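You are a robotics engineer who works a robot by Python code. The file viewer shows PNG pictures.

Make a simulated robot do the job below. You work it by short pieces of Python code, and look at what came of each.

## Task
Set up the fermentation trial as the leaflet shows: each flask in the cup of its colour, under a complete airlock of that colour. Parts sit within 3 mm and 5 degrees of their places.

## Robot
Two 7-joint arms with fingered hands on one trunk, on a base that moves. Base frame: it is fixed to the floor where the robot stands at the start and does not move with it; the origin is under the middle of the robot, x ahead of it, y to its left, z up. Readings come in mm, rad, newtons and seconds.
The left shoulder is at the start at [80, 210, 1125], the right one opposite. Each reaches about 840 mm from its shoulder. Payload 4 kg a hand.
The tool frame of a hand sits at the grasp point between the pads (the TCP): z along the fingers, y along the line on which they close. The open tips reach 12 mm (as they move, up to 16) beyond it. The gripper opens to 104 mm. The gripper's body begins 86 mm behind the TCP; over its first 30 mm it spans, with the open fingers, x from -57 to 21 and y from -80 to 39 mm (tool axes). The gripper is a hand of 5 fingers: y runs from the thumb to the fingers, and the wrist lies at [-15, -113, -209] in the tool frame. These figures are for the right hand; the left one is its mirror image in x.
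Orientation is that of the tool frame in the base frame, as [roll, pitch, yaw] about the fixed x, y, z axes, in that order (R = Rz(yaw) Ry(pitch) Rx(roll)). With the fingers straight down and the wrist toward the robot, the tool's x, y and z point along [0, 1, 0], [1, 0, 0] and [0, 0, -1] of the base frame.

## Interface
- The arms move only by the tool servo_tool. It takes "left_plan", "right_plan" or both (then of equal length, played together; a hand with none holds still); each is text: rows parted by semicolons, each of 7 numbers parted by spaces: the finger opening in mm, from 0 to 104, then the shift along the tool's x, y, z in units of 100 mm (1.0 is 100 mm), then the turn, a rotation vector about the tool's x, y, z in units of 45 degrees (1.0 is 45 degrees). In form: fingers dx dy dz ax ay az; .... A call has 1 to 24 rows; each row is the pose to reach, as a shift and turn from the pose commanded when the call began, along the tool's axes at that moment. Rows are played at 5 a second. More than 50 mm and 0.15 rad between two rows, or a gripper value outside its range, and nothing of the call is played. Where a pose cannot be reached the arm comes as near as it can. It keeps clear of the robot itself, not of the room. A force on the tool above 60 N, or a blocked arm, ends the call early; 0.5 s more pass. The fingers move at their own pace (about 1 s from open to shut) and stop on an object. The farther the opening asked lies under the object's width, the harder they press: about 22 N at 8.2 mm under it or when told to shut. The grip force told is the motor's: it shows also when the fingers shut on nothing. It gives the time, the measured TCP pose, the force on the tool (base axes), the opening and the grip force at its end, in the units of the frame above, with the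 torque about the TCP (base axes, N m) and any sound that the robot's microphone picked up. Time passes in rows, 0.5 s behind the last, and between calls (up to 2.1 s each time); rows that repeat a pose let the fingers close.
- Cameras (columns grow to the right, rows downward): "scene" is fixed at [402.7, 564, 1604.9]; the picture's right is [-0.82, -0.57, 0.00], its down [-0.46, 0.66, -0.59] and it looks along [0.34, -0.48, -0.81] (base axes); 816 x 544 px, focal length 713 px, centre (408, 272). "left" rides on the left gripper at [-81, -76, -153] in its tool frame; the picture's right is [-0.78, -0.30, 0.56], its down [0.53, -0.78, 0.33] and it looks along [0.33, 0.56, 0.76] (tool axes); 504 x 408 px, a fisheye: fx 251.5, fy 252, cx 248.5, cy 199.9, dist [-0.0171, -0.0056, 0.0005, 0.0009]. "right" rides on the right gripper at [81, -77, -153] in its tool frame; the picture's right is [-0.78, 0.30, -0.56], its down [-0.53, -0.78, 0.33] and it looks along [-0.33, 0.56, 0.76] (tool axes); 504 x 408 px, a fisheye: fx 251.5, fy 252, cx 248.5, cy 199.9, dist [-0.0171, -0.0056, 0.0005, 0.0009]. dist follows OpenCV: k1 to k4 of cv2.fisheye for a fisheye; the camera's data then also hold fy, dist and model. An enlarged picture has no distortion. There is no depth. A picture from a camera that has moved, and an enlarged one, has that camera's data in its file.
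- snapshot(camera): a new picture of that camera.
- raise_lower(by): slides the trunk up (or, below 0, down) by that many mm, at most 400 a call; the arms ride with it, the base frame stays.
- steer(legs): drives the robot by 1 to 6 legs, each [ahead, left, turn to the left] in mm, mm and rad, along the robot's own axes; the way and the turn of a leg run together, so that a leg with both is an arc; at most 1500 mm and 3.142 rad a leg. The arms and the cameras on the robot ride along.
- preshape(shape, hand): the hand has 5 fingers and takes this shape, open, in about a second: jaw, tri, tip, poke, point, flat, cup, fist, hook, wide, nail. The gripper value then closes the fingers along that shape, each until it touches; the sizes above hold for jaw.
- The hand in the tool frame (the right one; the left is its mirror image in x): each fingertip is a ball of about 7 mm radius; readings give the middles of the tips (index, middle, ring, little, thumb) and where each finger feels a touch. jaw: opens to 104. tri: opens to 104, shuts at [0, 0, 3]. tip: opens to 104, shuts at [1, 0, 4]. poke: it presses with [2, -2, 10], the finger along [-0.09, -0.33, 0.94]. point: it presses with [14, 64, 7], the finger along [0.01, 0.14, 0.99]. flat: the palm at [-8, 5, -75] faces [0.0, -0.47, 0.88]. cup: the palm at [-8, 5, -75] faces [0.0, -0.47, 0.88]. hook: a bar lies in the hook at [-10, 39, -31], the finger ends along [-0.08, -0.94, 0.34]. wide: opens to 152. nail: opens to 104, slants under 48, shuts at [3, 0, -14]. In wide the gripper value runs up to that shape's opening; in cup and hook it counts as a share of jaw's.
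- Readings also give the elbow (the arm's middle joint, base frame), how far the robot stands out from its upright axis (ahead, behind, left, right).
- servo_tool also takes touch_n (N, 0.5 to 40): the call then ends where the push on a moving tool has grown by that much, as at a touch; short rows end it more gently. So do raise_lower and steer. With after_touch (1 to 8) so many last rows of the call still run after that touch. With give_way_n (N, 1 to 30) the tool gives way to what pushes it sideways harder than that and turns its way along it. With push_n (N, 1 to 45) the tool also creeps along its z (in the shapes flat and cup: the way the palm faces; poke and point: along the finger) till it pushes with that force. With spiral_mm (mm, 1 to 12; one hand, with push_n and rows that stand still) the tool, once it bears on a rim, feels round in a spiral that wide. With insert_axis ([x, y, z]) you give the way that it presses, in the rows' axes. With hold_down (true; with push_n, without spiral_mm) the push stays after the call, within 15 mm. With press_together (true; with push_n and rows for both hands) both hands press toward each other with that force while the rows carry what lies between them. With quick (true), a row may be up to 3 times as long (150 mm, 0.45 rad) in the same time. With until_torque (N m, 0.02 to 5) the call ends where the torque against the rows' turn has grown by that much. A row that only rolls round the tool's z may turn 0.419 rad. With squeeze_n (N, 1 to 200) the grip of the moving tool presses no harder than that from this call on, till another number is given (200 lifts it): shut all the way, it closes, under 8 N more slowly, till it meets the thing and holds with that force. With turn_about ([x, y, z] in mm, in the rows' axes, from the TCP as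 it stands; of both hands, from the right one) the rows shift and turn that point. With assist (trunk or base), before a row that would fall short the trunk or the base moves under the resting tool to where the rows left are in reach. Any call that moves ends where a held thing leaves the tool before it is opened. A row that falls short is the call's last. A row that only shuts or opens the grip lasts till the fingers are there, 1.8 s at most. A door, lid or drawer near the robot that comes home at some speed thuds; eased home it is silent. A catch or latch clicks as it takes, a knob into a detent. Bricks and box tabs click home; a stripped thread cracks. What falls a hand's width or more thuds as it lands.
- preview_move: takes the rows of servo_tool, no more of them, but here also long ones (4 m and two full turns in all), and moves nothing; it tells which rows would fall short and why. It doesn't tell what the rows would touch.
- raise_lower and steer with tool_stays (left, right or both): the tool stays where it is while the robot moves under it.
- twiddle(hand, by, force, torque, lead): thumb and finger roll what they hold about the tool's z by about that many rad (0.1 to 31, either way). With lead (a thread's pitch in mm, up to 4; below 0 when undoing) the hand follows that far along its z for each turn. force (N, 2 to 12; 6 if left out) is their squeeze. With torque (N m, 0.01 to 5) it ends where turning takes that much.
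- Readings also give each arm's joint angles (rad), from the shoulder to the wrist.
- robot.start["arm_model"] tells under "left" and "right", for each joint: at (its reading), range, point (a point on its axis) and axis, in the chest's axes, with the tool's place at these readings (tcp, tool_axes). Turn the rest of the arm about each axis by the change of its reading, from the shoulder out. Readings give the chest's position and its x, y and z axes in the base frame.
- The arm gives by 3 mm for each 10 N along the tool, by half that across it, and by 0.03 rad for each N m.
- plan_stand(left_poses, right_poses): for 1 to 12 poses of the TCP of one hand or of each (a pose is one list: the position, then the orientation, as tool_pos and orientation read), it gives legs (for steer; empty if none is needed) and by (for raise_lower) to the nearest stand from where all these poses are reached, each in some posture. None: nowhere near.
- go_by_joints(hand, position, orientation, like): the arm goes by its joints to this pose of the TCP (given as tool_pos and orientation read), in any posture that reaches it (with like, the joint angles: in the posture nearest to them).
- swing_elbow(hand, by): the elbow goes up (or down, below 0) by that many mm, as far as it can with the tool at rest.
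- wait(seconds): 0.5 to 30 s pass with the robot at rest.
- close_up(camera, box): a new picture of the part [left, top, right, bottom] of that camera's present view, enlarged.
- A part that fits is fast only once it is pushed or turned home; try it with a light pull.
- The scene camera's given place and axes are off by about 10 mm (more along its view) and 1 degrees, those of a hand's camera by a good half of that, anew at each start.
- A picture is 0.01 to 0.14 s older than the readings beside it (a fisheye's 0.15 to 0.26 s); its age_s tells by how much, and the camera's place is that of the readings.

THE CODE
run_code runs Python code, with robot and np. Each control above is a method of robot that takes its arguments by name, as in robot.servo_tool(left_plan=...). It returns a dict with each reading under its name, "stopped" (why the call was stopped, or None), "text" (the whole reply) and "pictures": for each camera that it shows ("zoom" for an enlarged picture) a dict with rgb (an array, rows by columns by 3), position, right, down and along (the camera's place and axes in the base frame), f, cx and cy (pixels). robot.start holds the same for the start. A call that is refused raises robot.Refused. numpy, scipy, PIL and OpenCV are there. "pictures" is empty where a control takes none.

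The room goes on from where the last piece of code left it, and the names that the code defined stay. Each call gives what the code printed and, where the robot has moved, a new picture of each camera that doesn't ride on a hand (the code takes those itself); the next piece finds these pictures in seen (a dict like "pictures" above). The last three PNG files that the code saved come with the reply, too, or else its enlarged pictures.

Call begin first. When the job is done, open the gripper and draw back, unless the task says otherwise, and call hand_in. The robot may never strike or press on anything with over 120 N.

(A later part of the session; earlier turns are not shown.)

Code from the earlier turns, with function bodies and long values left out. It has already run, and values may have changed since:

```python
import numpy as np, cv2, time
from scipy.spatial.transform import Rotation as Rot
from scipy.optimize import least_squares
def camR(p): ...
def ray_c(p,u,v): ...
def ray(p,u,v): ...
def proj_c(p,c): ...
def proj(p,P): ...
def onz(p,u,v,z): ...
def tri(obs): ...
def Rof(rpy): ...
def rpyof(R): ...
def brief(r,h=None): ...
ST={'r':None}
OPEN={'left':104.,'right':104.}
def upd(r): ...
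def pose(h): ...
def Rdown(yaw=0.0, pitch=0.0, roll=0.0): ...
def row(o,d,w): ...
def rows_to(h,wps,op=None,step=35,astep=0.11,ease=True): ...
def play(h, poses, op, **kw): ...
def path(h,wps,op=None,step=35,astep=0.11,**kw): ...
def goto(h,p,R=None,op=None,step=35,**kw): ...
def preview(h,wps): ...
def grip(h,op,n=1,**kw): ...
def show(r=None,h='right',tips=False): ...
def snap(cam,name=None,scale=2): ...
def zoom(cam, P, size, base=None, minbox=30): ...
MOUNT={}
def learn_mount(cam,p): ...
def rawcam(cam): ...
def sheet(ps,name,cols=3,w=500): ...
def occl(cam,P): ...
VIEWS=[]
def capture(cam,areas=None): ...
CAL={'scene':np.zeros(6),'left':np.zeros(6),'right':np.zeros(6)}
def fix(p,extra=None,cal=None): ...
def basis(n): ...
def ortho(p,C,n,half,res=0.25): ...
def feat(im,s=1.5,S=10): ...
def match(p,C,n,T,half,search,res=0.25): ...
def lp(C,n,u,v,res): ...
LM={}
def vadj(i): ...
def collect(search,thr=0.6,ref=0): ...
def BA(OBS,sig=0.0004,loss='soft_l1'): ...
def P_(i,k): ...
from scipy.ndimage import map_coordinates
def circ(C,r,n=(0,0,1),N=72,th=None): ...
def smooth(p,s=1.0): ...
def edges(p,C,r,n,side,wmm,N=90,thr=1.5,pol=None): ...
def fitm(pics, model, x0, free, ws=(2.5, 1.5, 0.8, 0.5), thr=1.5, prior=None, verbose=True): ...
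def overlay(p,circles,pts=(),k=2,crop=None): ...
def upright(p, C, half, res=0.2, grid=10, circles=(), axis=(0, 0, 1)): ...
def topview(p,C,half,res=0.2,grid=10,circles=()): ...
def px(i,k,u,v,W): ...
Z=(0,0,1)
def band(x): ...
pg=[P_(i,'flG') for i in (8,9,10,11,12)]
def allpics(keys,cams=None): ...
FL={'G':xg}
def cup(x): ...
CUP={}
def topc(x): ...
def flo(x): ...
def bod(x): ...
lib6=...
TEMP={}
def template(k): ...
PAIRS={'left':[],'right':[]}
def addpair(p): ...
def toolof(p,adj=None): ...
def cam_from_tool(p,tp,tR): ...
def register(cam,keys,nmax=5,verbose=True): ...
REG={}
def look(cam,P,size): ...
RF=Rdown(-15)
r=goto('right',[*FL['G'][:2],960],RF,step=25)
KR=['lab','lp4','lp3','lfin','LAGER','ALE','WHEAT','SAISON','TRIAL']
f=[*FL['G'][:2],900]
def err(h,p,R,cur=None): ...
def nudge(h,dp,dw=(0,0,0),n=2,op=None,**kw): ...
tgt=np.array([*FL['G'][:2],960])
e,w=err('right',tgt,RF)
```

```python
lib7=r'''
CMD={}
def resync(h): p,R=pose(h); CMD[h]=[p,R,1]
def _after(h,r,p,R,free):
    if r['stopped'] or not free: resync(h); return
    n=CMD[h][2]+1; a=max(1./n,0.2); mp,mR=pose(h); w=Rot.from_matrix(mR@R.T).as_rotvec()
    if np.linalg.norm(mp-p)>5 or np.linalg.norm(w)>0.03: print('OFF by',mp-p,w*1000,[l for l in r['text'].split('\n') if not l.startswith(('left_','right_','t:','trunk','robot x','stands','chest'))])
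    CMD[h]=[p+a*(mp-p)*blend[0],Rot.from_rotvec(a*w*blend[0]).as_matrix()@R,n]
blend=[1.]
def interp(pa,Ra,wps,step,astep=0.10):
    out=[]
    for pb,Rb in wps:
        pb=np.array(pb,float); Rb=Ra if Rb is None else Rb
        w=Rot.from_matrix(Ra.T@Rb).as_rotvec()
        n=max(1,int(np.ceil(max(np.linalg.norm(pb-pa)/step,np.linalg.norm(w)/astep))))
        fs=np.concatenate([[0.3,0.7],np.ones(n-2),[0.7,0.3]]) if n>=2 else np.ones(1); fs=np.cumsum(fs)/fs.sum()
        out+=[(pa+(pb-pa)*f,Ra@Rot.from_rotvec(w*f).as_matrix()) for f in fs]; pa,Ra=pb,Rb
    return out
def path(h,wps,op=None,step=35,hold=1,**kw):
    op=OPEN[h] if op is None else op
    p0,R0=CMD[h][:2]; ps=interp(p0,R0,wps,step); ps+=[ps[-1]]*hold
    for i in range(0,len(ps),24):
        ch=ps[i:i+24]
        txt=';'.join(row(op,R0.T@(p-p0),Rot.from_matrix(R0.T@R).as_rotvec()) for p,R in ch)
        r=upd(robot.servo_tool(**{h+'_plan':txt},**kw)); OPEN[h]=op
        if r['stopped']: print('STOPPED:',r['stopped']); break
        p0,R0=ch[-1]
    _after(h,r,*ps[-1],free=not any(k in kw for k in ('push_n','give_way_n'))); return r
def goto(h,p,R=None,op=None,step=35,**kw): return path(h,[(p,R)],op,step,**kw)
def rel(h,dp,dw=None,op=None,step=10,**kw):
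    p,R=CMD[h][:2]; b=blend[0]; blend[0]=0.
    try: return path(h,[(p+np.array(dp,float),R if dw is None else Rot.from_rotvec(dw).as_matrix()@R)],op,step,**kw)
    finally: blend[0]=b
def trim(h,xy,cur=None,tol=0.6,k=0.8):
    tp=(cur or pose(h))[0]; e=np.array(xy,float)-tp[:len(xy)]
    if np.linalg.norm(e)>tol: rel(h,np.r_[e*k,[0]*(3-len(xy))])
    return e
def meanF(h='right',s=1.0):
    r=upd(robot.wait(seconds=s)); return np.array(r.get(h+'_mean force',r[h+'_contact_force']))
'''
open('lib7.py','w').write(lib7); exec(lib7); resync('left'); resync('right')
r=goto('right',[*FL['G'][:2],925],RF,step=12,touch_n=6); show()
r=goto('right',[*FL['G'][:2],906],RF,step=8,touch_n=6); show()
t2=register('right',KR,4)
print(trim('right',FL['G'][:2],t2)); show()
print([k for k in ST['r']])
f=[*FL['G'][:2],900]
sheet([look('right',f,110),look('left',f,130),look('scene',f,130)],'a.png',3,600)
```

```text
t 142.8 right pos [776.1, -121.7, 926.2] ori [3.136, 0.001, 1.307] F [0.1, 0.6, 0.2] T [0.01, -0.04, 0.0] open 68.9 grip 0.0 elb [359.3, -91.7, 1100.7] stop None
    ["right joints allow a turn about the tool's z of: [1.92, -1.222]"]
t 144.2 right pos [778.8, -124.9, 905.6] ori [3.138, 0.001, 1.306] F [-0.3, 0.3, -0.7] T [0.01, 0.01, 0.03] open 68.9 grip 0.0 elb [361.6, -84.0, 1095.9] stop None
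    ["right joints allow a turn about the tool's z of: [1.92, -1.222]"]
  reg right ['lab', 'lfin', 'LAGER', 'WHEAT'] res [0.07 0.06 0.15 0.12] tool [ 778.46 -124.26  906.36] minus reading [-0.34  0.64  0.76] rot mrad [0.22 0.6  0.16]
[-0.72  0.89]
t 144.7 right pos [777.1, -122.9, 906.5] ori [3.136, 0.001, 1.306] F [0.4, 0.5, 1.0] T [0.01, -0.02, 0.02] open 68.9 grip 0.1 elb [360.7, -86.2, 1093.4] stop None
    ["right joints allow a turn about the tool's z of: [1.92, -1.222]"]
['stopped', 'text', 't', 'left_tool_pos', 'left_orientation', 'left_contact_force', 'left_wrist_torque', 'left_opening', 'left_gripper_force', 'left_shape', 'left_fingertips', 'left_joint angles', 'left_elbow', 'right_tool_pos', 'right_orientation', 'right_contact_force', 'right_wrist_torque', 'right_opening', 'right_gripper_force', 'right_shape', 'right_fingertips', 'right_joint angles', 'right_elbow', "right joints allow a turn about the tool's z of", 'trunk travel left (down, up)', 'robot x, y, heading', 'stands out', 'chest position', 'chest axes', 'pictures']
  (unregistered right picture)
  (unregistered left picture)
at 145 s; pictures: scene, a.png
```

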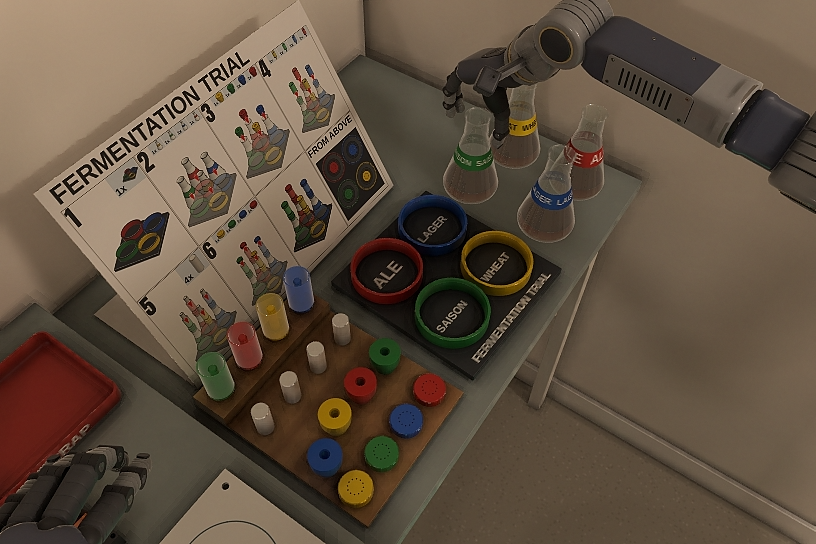

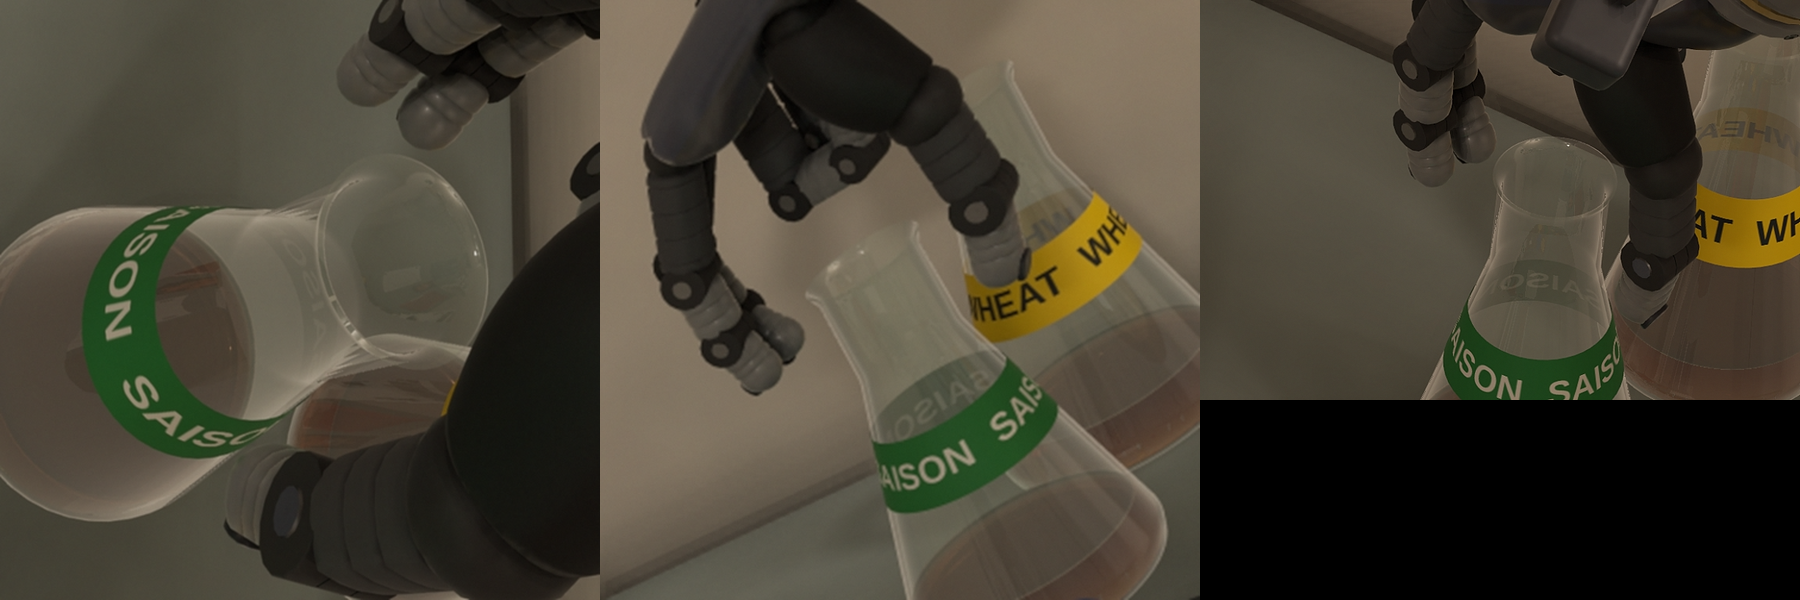

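```python
grip('right',44); show(tips=True)
grip('right',0,squeeze_n=5); show(tips=True)
grip('right',0,squeeze_n=16); show(tips=True)
print(meanF())
rel('right',[0,0,10],step=4); show(tips=True); print(meanF())
register('right',KR,4); register('left',['lp1','lab','capY','capR','FERM'],5)
f=[*FL['G'][:2],870]
ps=[look('right',f,130),look('left',f,190),look('scene',f,190)]
sheet(ps,'a.png',3,600)
```

```text
t 145.8 right pos [777.1, -123.0, 906.5] ori [3.138, 0.001, 1.306] F [0.3, -1.5, 0.0] T [0.0, 0.02, 0.0] open 40.3 grip 0.0 elb [360.7, -86.2, 1093.4] stop None
    ['right_mean force: [0.0, 0.04, 0.01]', "right joints allow a turn about the tool's z of: [1.92, -1.222]"]
   tips [[8.1, 27.0, 4.0], [-9.0, 27.1, 3.2], [-24.9, -7.0, -55.9], [-35.8, -8.4, -63.2], [0.5, -26.8, 2.2]]
t 147.1 right pos [777.0, -122.9, 906.2] ori [3.138, 0.001, 1.306] F [-0.2, 0.6, 0.0] T [0.05, -0.03, -0.04] open 30.4 grip 3.4 elb [360.7, -86.2, 1093.4] stop None
    ['right_mean force: [-0.13, -0.03, 0.28]', 'right_touch: [[6.4, 17.4, 4.2], [-5.8, 16.9, 4.2], -, -, [-0.5, -18.0, 2.2]]', "right joints allow a turn about the tool's z of: [1.92, -1.222]"]
   tips [[9.0, 20.9, 3.6], [-9.6, 22.8, 4.1], [-25.2, -7.0, -59.3], [-36.0, -7.9, -65.6], [-1.5, -24.1, 3.2]]
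t 147.8 right pos [777.1, -123.1, 906.2] ori [3.138, 0.001, 1.306] F [-0.3, -0.2, -0.5] T [-0.05, -0.01, 0.0] open 27.4 grip 11.8 elb [360.7, -86.2, 1093.4] stop None
    ['right_mean force: [-0.52, -0.09, 0.37]', 'right_touch: [[7.1, 15.6, 4.2], [-5.6, 17.3, 3.9], -, -, [0.5, -16.9, 2.9]]', "right joints allow a turn about the tool's z of: [1.92, -1.222]"]
   tips [[8.6, 19.8, 4.8], [-9.5, 21.0, 4.5], [-24.5, -6.3, -63.9], [-36.9, -5.4, -68.7], [-0.2, -23.1, 2.9]]
[-0.16 -0.23 -0.1 ]
t 150.2 right pos [777.3, -123.8, 915.1] ori [3.139, -0.001, 1.304] F [-0.1, 0.1, -1.2] T [0.02, 0.0, 0.06] open 26.5 grip 15.8 elb [363.4, -91.6, 1098.9] stop None
    ['right_touch: [[6.5, 15.6, 3.8], [-6.3, 16.9, 3.6], -, -, [0.8, -17.6, 2.8]]', "right joints allow a turn about the tool's z of: [1.92, -1.222]"]
   tips [[8.6, 19.8, 4.8], [-9.5, 21.0, 4.5], [-24.9, -4.6, -66.6], [-36.9, -4.6, -70.0], [1.2, -23.4, 3.2]]
[-0.14  0.2  -2.25]
  reg right ['lab', 'lfin', 'LAGER', 'WHEAT'] res [0.09 0.08 0.12 0.15] tool [ 777.39 -123.04  914.61] minus reading [ 0.19  0.66 -0.19] rot mrad [-0.72  0.55  1.6 ]
  reg left ['lp1', 'lab', 'capY', 'capR', 'FERM'] res [0.06 0.04 0.06 0.15 0.08] tool [ 659.28  557.81 1080.48] minus reading [ 0.98  0.21 -1.42] rot mrad [ 1.5  -0.13  0.02]
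at 151 s; pictures: scene, a.png
```

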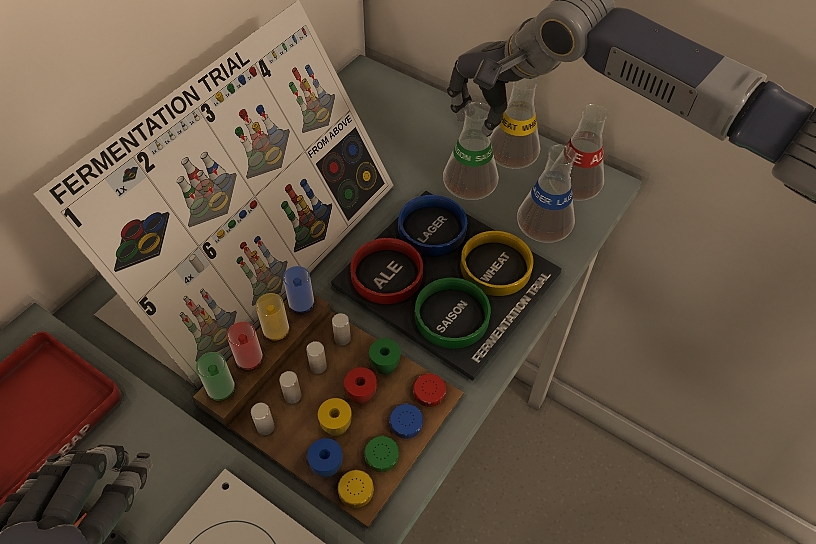

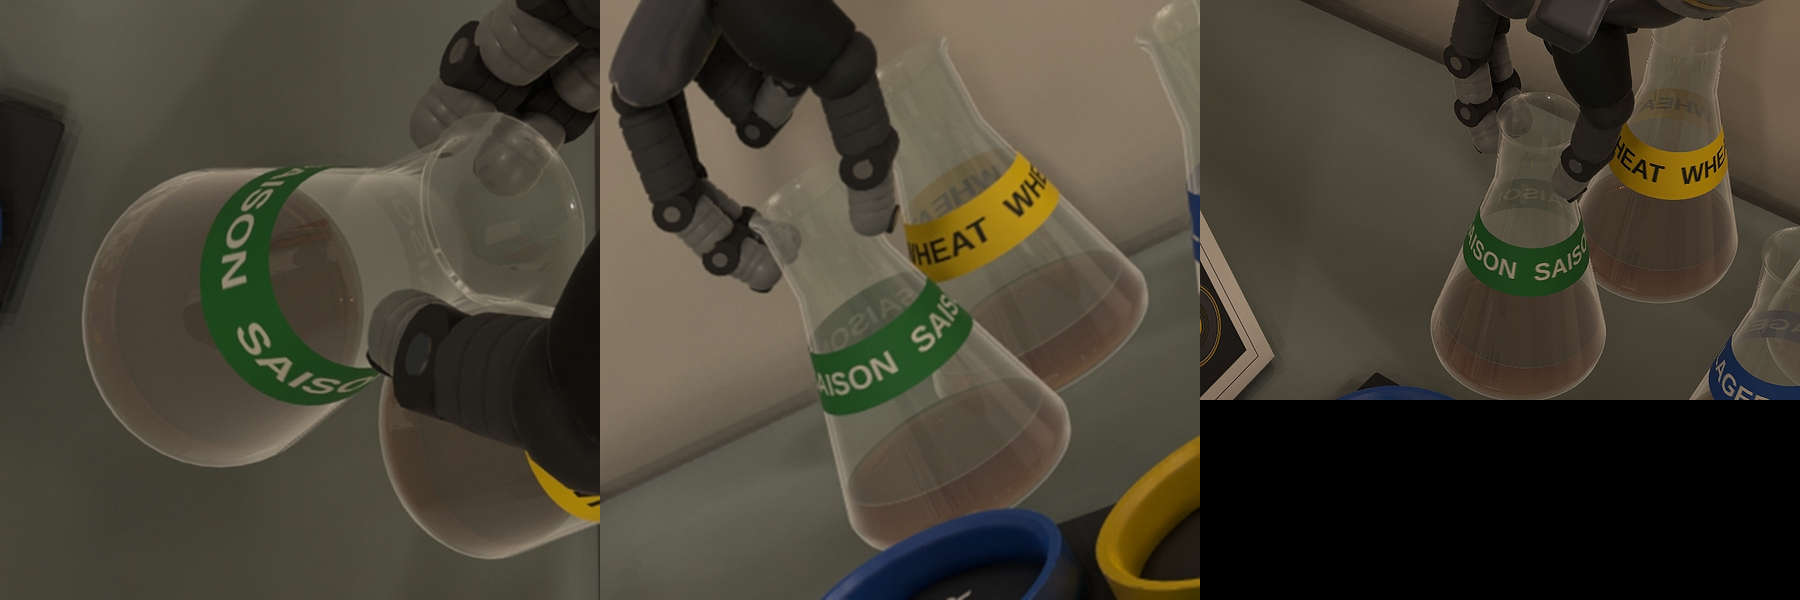

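```python
lib8=r'''
def curve(p,c,th):
    C,r,n=c[0],c[1],c[2]; P,D,th=circ(C,r,n,th=th); rho=c[5] if len(c)>5 else 0
    if rho:
        nz=np.array(n,float)/np.linalg.norm(n); t=np.cross(nz,D); v=P-np.array(p['position']); m=np.cross(t,v); m/=np.linalg.norm(m,axis=1,keepdims=True)
        vc=np.array(C)-np.array(p['position']); s=-np.sign(vc@nz)
        m*=-s if ((m*D).sum(1)).mean()*(-s)>0 else s
        if (m*D).sum()<0: m=-m
        P=P+rho*m
    return P,D
def edges(p,c,wmm,N=90,thr=1.5):
    C,r,n,side=c[:4]; pol=c[4] if len(c)>4 else None
    th=np.linspace(0,2*np.pi,N,endpoint=False); P,D=curve(p,c,th); uv=proj(p,P); t=proj(p,curve(p,c,th+0.01)[0])-uv; t/=np.linalg.norm(t,axis=1,keepdims=True)
    nn=np.stack([t[:,1],-t[:,0]],1); nn*=np.sign(((uv-proj(p,C))*nn).sum(1))[:,None]
    v=np.array(p['position'])-np.array(C); dist=np.linalg.norm(v); nz=np.array(n)/np.linalg.norm(n); vh=v-(v@nz)*nz; vh/=np.linalg.norm(vh)
    f=D@vh
    keep=np.ones(N,bool) if side=='all' else (f>0.15 if side=='front' else (f<-0.1 if side=='back' else side(f,D)))
    e1=np.cross(v/dist,[0.3,0.5,0.1]); e1/=np.linalg.norm(e1); e2=np.cross(v/dist,e1); c0=proj(p,C)
    sc=np.sqrt(np.linalg.norm(proj(p,np.array(C)+e1)-c0)*np.linalg.norm(proj(p,np.array(C)+e2)-c0))
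    w=max(2.,wmm*sc); s=np.arange(-w-1,w+1.01,0.5); im=smooth(p); H,W=im.shape[:2]
    Q=uv[:,None]+s[None,:,None]*nn[:,None]
    keep&=(Q[...,0].min(1)>1)&(Q[...,0].max(1)<W-2)&(Q[...,1].min(1)>1)&(Q[...,1].max(1)<H-2)
    pr=np.stack([map_coordinates(im[...,k],[Q[...,1],Q[...,0]],order=1,mode='nearest') for k in range(3)],-1)
    g=(pr[:,2:]-pr[:,:-2])
    g=np.linalg.norm(g,axis=2) if pol is None else g@np.array(pol,float)/np.linalg.norm(pol)
    ss=s[1:-1]; out=[]
    for i in np.where(keep)[0]:
        j=np.argmax(g[i]*(1-0.3*(ss/w)**2))
        if j<1 or j>len(ss)-2 or g[i,j]<thr: continue
        den=g[i,j-1]-2*g[i,j]+g[i,j+1]; d=np.clip((g[i,j-1]-g[i,j+1])/(2*den),-1,1) if den<0 else 0
        out.append((th[i],*(uv[i]+(ss[j]+0.5*d)*nn[i]),*nn[i],sc))
    return np.array(out).reshape(-1,6)
def fitm(pics,model,x0,free,ws=(2.5,1.5,0.8,0.5),thr=1.5,prior=None,verbose=True):
    x=np.array(x0,float); free=list(free); xs=x.copy(); pics=[p for p in pics if p is not None]
    for w in ws:
        E=[(p,j,edges(p,c,w,thr=thr)) for p in pics for j,c in enumerate(model(x))]
        E=[e for e in E if len(e[2])>3]
        if not E: print('no edges'); return x
        def res(y):
            z=x.copy(); z[free]=y; m=model(z); o=[]
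            for p,j,e in E:
                uv=proj(p,curve(p,m[j],e[:,0])[0]); o.append(((uv-e[:,1:3])*e[:,3:5]).sum(1)/e[:,5])
            o.append((y-xs[free])*(0.01 if prior is None else np.array(prior)[free]))
            return np.concatenate(o)
        s=least_squares(res,x[free],loss='cauchy',f_scale=max(0.15,w/5)); x[free]=s.x
    rr=res(x[free])[:-len(free)]
    fitm.q=(len(rr),np.median(abs(rr)),(abs(rr)<0.25).mean())
    if verbose: print('  fit',x,'n',len(rr),'med %.2f in %.2f'%fitm.q[1:])
    return x
def overlay(p,circles,pts=(),k=1.5,crop=None,N=48):
    im=cv2.resize(p['rgb'],None,fx=k,fy=k,interpolation=cv2.INTER_CUBIC)
    im=np.clip(255*(im/255.)**0.75,0,255).astype(np.uint8).copy()
    for c in circles:
        c=tuple(c)+(((0,0,1),) if len(c)==2 else ())
        uv=(proj(p,curve(p,c,np.linspace(0,2*np.pi,N,endpoint=False))[0])+0.5)*k-0.5
        for u,v in uv:
            if abs(u)<1e4 and abs(v)<1e4: cv2.circle(im,(int(round(u*8)),int(round(v*8))),int(8*0.9*k),(0,255,255),-1,cv2.LINE_AA,3)
    for P in pts:
        u,v=(proj(p,P)+0.5)*k-0.5; cv2.drawMarker(im,(int(u),int(v)),(255,0,255),cv2.MARKER_CROSS,12,1)
    if im.shape[1]>im.shape[0]*1.2:
        d=(im.shape[1]-im.shape[0])//2; im=im[:,d:d+im.shape[0]]
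    return im
def axis(x): 
    n=np.array([np.tan(np.radians(x[3])),np.tan(np.radians(x[4])),1.]); return n/np.linalg.norm(n)
'''
open('lib8.py','w').write(lib8); exec(lib8)
sideish=lambda f,D:f>-0.1
def foot(x): return [([x[0],x[1],x[2]],x[3],Z,sideish,(-1,-1,-1),x[4])]
xf=fitm(pg,foot,[*FL['G'][:2],788,35,7.5],[2,3,4],ws=(3,2,1,0.6),thr=2)
def rim(x): return [([x[0],x[1],x[2]],x[3],Z,lambda f,D:f<0.3,(-1,-1,-1),x[4])]
xr=fitm(pg,rim,[*FL['G'][:2],919,17.5,1.5],[2,3,4],ws=(2,1,0.6),thr=1.5)
sheet([overlay(p,foot(xf)+rim(xr)) for p in pg[1:]],'a.png',4,480)
```

```text
fit [ 777.74 -123.37  791.31   29.03   13.29] n 222 med 0.11 in 0.82
  fit [ 777.74 -123.37  922.27   21.12   -2.18] n 230 med 0.13 in 0.83
at 151 s; pictures: a.png
```

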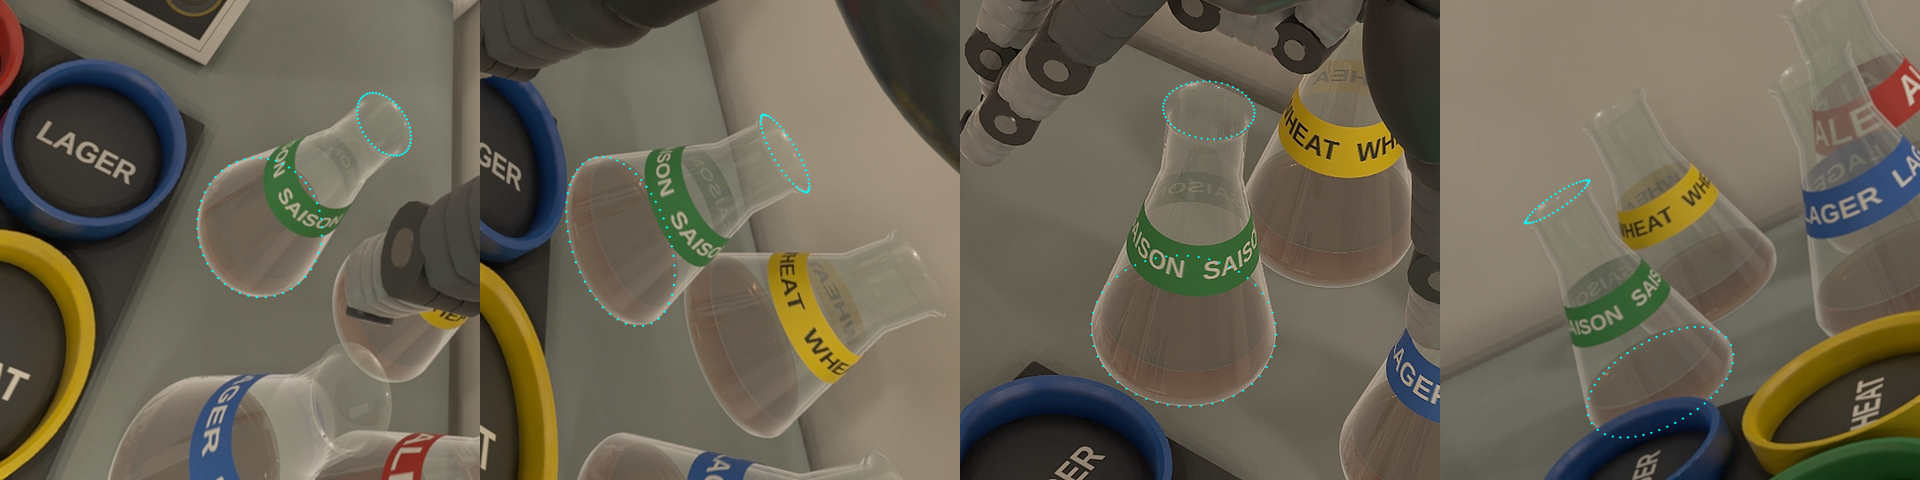

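```python
lib9=r'''
Z=(0,0,1)
def flask(x):
    n=axis(x); o=np.array(x[:3])
    return [(o+89.02*n,22.99,n,'front'),(o+65.06*n,29.32,n,'front'),(o+13.3*n,29.03,n,lambda f,D:f>-0.1,(-1,-1,-1),13.29)]
def flaskb(x): return flask(x)[:2]
KL=['lp1','lab','capY','capR','FERM','lp3']
def three(P,size,keysR=None,nR=4,sizeR=None,left=True):
    t=register('right',keysR or KR,nR)
    ps=[look('right',P,sizeR or size),look('scene',P,size)]
    if left: register('left',KL,4,verbose=False); ps.append(look('left',P,size))
    return t,ps
def held(t,x):
    tp,tR=t; return tR.T@(np.array(x[:3])-tp),tR.T@axis(x)
'''
open('lib9.py','w').write(lib9); exec(lib9)
t=REG['right']['tool']
x=fitm(ps,flask,[*FL['G'][:2],787,0,0],range(5),ws=(3,2,1,0.6),thr=2); print(held(t,x))
c=CUP['G'][:2]
rel('right',[0,0,75],step=15); show()
path('right',[([765,0,992],Rdown(-5)),([*c,992],Rdown(0))],step=22); show()
goto('right',[*c,955],Rdown(0),step=10); show(); print(meanF())
t,ps=three([*c,880],170,['lfin','lab','ALE','capR','capB','lp3','lp1'])
x=fitm(ps,flask,[*t[0][:2],t[0][2]-128.2,0,0],range(5),ws=(3,2,1,0.6),thr=2); print(held(t,x),'cup',c)
sheet([overlay(p,flask(x)) for p in ps],'a.png',3,600)
```

```text
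fit [ 777.95 -123.37  787.82    0.33    0.39] n 374 med 0.09 in 0.82
(array([ -0.19,   0.34, 126.8 ]), array([ 0.01,  0.01, -1.  ]))
t 153.0 right pos [778.1, -124.0, 990.7] ori [3.139, -0.001, 1.304] F [-0.4, 0.7, -1.8] T [0.02, -0.04, 0.01] open 27.3 grip 15.8 elb [368.3, -107.0, 1125.3] stop None
    ['right_touch: [[5.9, 16.4, 4.1], [-7.2, 17.0, 3.6], -, -, [0.4, -17.4, 2.6]]', "right joints allow a turn about the tool's z of: [2.094, -1.396]"]
t 157.3 right pos [667.4, 102.4, 993.3] ori [3.14, -0.004, 1.568] F [-0.2, 0.0, -2.2] T [0.0, -0.01, 0.01] open 27.4 grip 15.7 elb [335.5, -76.2, 1074.8] stop None
    ['right_touch: [[6.5, 15.4, 4.3], [-6.8, 17.4, 3.6], -, -, [-0.2, -16.8, 3.2]]', "right joints allow a turn about the tool's z of: [0.873, -3.665]"]
t 158.8 right pos [666.2, 103.5, 954.7] ori [3.14, -0.004, 1.57] F [-0.9, 0.4, -2.6] T [0.03, 0.02, 0.0] open 27.4 grip 16.2 elb [313.3, -63.9, 1057.7] stop None
    ['right_touch: [[5.3, 15.9, 3.8], [-7.0, 17.7, 4.0], -, -, [-0.3, -16.6, 2.8]]', "right joints allow a turn about the tool's z of: [1.047, -3.665]"]
[ 0.1  -0.03 -2.41]
  reg right ['lfin', 'ALE', 'capR', 'capB'] res [0.02 0.02 0.01 0.02] tool [666.13 103.29 954.81] minus reading [-0.07 -0.01 -0.19] rot mrad [-0.54 -0.04 -0.25]
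  fit [667.45 100.98 827.52  -0.03   0.94] n 305 med 0.07 in 0.83
(array([ -2.75,   1.12, 127.28]), array([ 0.02,  0.  , -1.  ])) cup [666.   103.13]
at 160 s; pictures: scene, a.png
```

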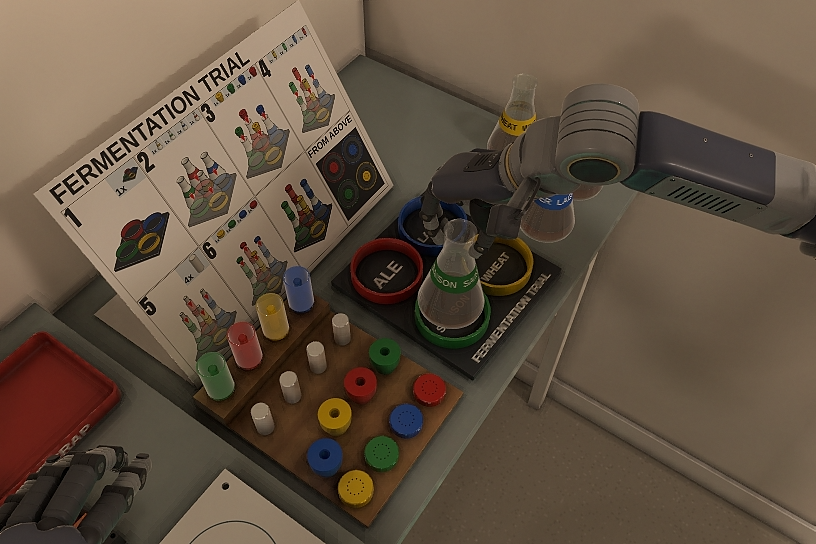

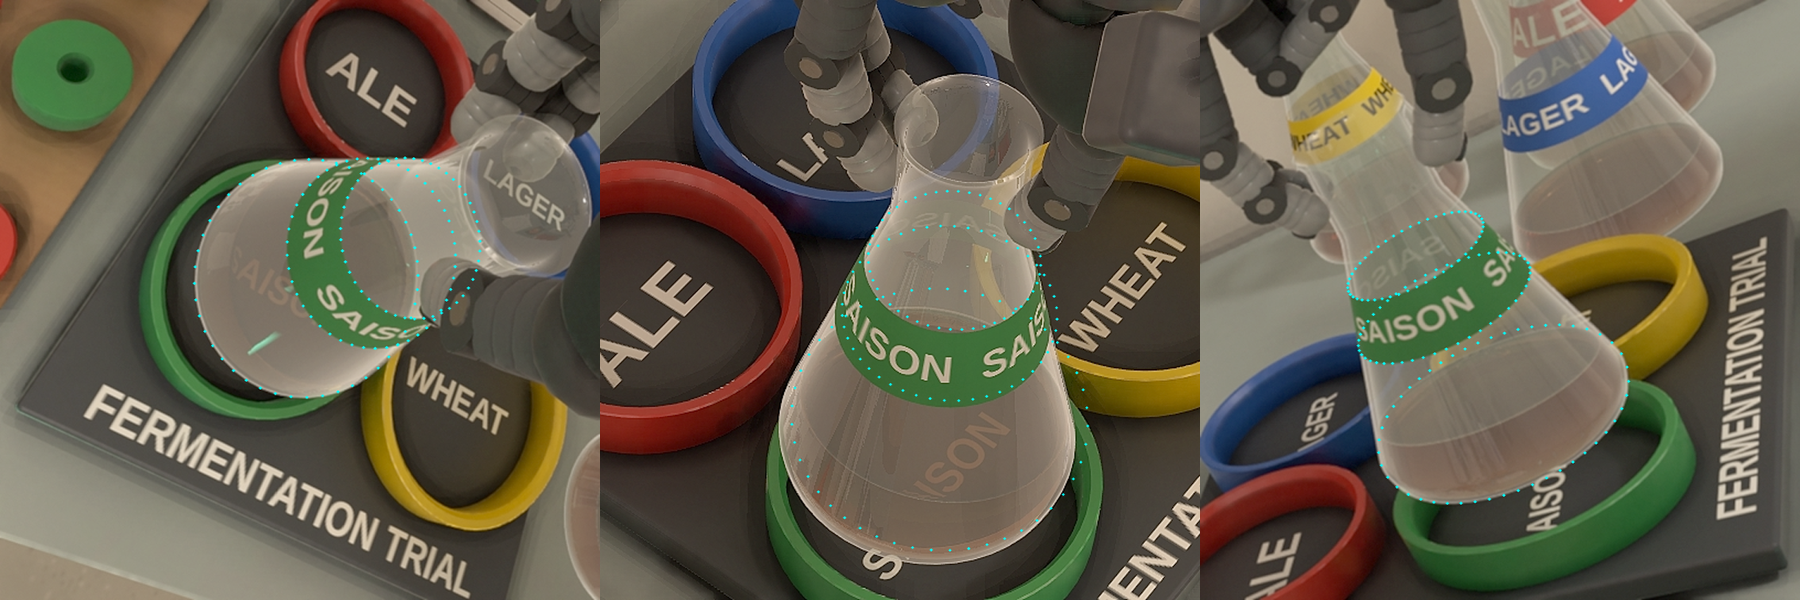

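```python
print([ (p['cam'],p['age_s'],p['f'],p['cx'],p['cy']) for p in ps])
ps2=[look('right',[*c,880],170),look('scene',[*c,880],170),look('left',[*c,880],170)]
ov=lambda p:overlay(p,flask(x)+[cup(CUP[k])[0] for k in 'GYRB'])
sheet([ov(p) for p in ps+ps2],'a.png',3,600)
```

```text
[('right', 0.184, 603.6, 385.2, 60.4), ('scene', 0.014, 2872.2, 258.9, 282.1), ('left', 0.23, 1223.6, -486.7, 619.8)]
at 160 s; pictures: a.png
```

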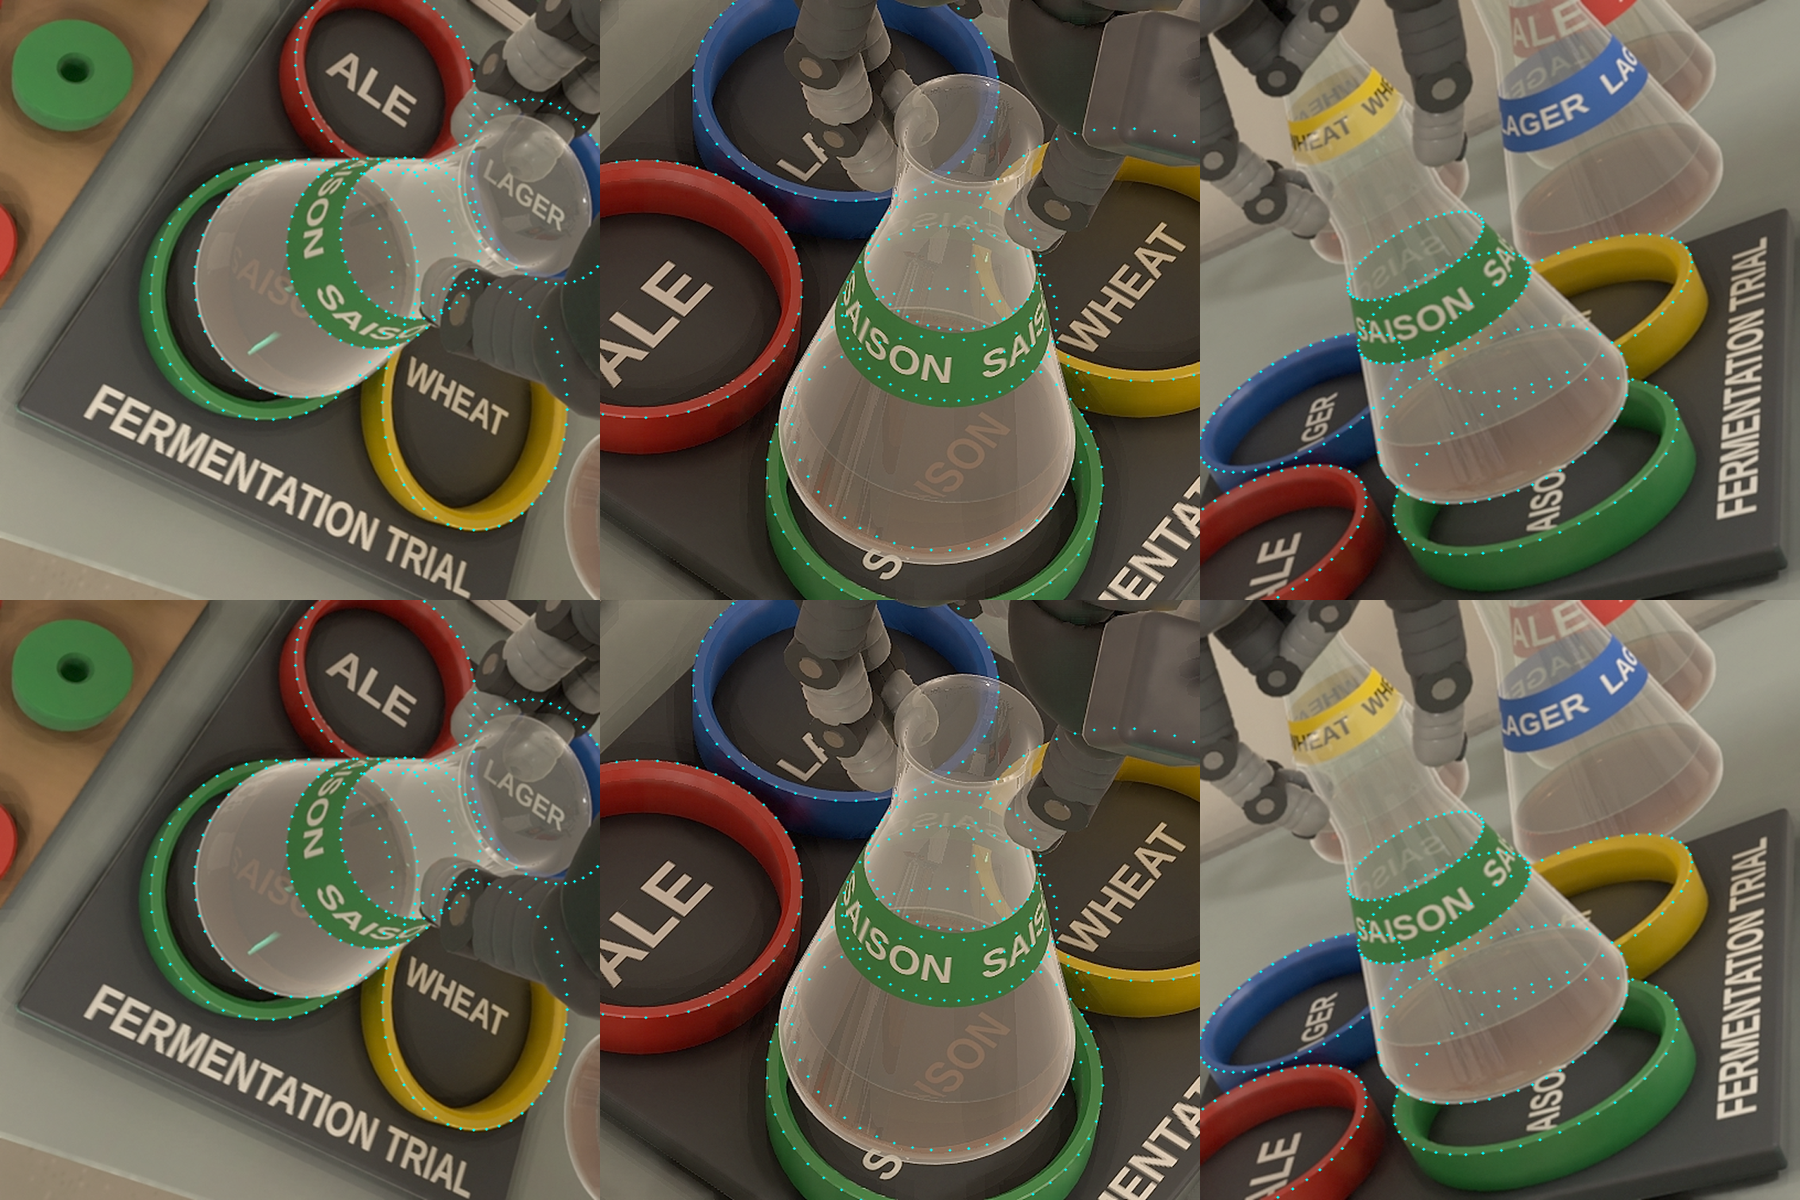

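```python
for i in range(3):
    print(meanF(s=3.0)); 
    t,ps=three([*c,880],170,['lfin','lab','ALE','capR','capB','lp3','lp1'])
    x=fitm([ps[0],ps[2]],flask,[*t[0][:2],t[0][2]-127.2,0,0],range(5),ws=(3,2,1,0.6),thr=2); 
    xs=fitm([ps[1]],flask,x,[0,1,3,4],ws=(3,2,1,0.6),thr=2); 
show(tips=True)
sheet([overlay(p,flask(x)) for p in ps],'a.png',3,600)
```

```text
[-0.05  0.05 -2.43]
  reg right ['lfin', 'ALE', 'capR', 'capB'] res [0.03 0.02 0.   0.02] tool [666.1  103.36 954.73] minus reading [-0.1   0.06 -0.27] rot mrad [-0.5   0.05 -0.19]
  fit [667.26 102.78 827.42  -0.08   0.31] n 255 med 0.07 in 0.87
  fit [667.21 109.57 827.42  -0.1   -2.76] n 129 med 0.06 in 0.95
[ 0.05 -0.03 -2.22]
  reg right ['lfin', 'ALE', 'capR', 'capB'] res [0.03 0.02 0.01 0.02] tool [666.09 103.42 954.68] minus reading [-0.11  0.22 -0.32] rot mrad [-0.38  0.1  -0.13]
  fit [667.23 103.04 827.23  -0.04   0.19] n 255 med 0.08 in 0.79
  fit [667.26 109.13 827.23  -0.12  -2.6 ] n 129 med 0.05 in 0.94
[-0.03  0.05 -2.  ]
  reg right ['lfin', 'ALE', 'capR', 'capB'] res [0.04 0.03 0.01 0.02] tool [666.07 103.48 954.63] minus reading [-0.13  0.28 -0.37] rot mrad [-0.33  0.16 -0.08]
  fit [667.23 104.58 827.43  -0.12  -0.4 ] n 258 med 0.05 in 0.94
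  fit [667.12 107.61 827.43  -0.11  -1.81] n 128 med 0.06 in 0.96
t 168.8 right pos [666.2, 103.2, 955.0] ori [3.14, -0.004, 1.568] F [0.3, 0.3, -2.4] T [0.01, -0.02, -0.01] open 28.0 grip 15.9 elb [313.3, -63.9, 1057.7] stop None
    ['right_mean force: [-0.03, 0.05, -2.0]', 'right_touch: [[6.0, 16.0, 3.5], [-6.0, 17.7, 3.3], -, -, [1.4, -17.8, 3.2]]']
   tips [[8.6, 19.8, 4.8], [-8.0, 20.2, 4.1], [-24.9, -4.6, -66.6], [-36.9, -4.6, -70.0], [0.6, -22.7, 2.6]]
at 169 s; pictures: scene, a.png
```

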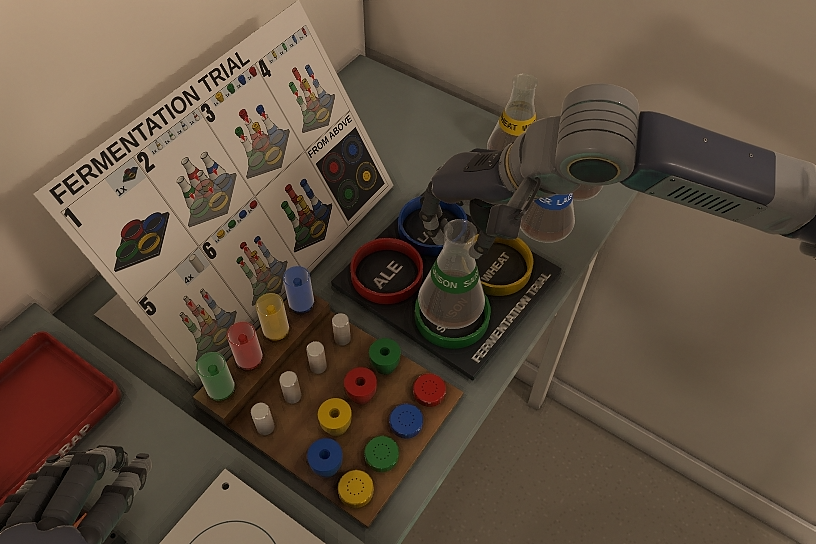

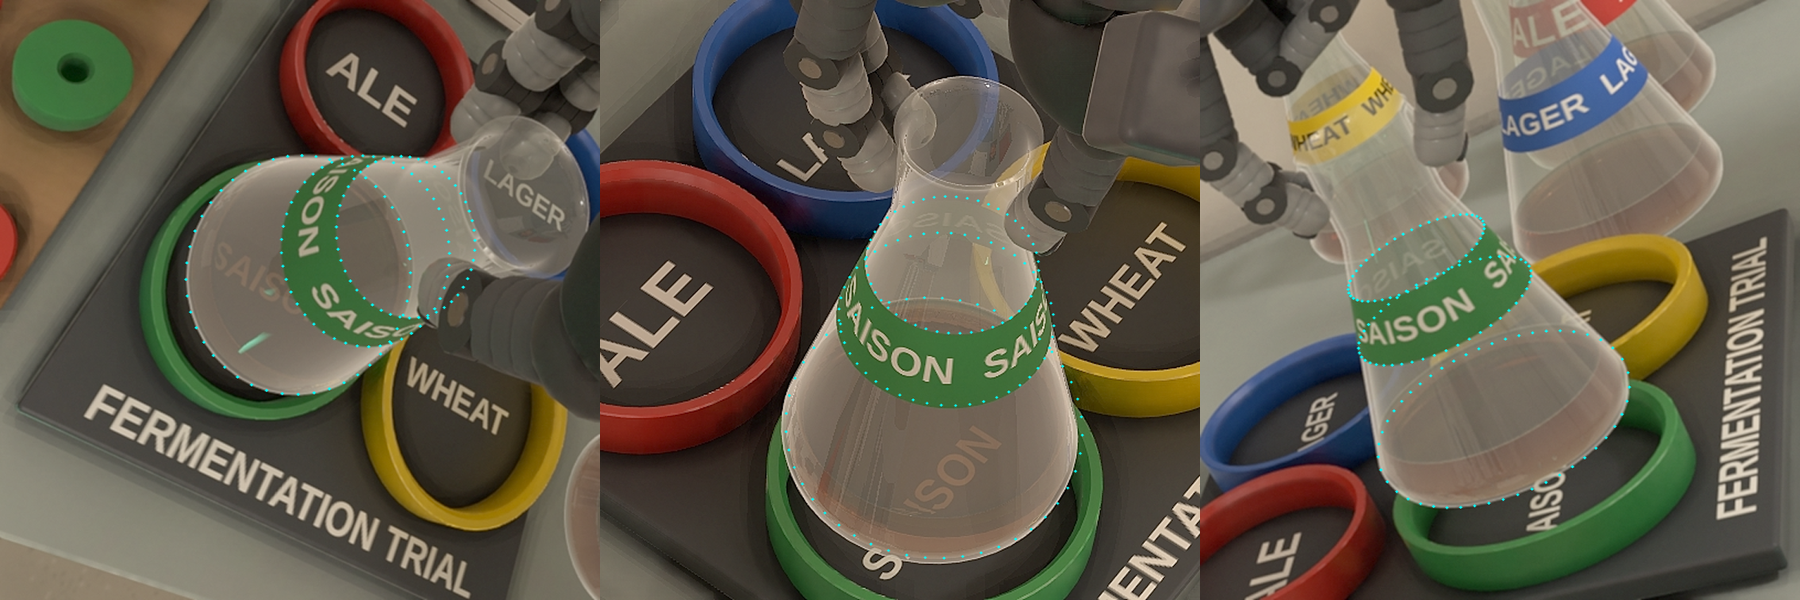

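```python
rel('right',[-1.1,-0.3,0]); print(meanF(s=8.0))
p=CMD['right'][0]
rel('right',[0,0,-16],step=2,touch_n=4); show(); print(meanF())
rel('right',[0,0,-10],step=2,touch_n=4); show(); print(meanF())
rel('right',[0,0,-8],step=1,touch_n=2.5); show(); print(meanF())
t,ps=three([*c,860],170,['lfin','lab','ALE','capR','capB','lp3','lp1'])
x=fitm(ps,flaskb,[*c,t[0][2]-127.2,0,0],range(5),ws=(3,2,1,0.6),thr=2)
sheet([overlay(p,flask(x)) for p in ps],'a.png',3,600)
```

```text
[ 0.01 -0.06 -2.05]
t 180.0 right pos [665.3, 102.5, 938.4] ori [3.14, -0.004, 1.568] F [-0.2, -0.9, -2.1] T [0.02, 0.01, 0.05] open 28.0 grip 16.3 elb [306.2, -62.4, 1055.7] stop None
    ['right_touch: [[7.2, 15.7, 3.5], [-5.9, 16.9, 1.9], -, -, [1.1, -17.9, 3.0]]', "right joints allow a turn about the tool's z of: [1.047, -3.665]"]
[ 0.06  0.13 -2.23]
t 182.8 right pos [666.2, 102.5, 929.1] ori [3.14, -0.002, 1.568] F [-0.1, 0.8, -1.3] T [0.0, 0.01, 0.04] open 28.0 grip 16.2 elb [300.0, -62.3, 1053.9] stop None
    ['right_touch: [[8.0, 16.5, 4.4], [-5.4, 17.2, 4.1], -, -, [1.1, -18.2, 2.8]]', "right joints allow a turn about the tool's z of: [1.222, -3.491]"]
[-0.08  0.22 -2.08]
t 186.2 right pos [665.1, 104.5, 922.3] ori [3.14, -0.004, 1.568] F [-1.0, 0.1, -3.0] T [0.0, -0.02, 0.02] open 27.4 grip 16.3 elb [298.8, -57.8, 1050.7] stop None
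    ['right_touch: [[5.9, 16.2, 3.0], [-6.8, 17.5, 3.8], -, -, [-0.3, -16.7, 2.9]]', "right joints allow a turn about the tool's z of: [1.222, -3.491]"]
[-0.11  0.11 -0.99]
  reg right ['lfin', 'ALE', 'capR', 'capB'] res [0.01 0.04 0.04 0.09] tool [664.68 103.72 920.97] minus reading [ 0.08 -1.08 -0.93] rot mrad [-0.66  0.13 -0.28]
  fit [664.67 103.79 793.54   0.56  -0.07] n 240 med 0.07 in 0.91
at 187 s; pictures: scene, a.png
```

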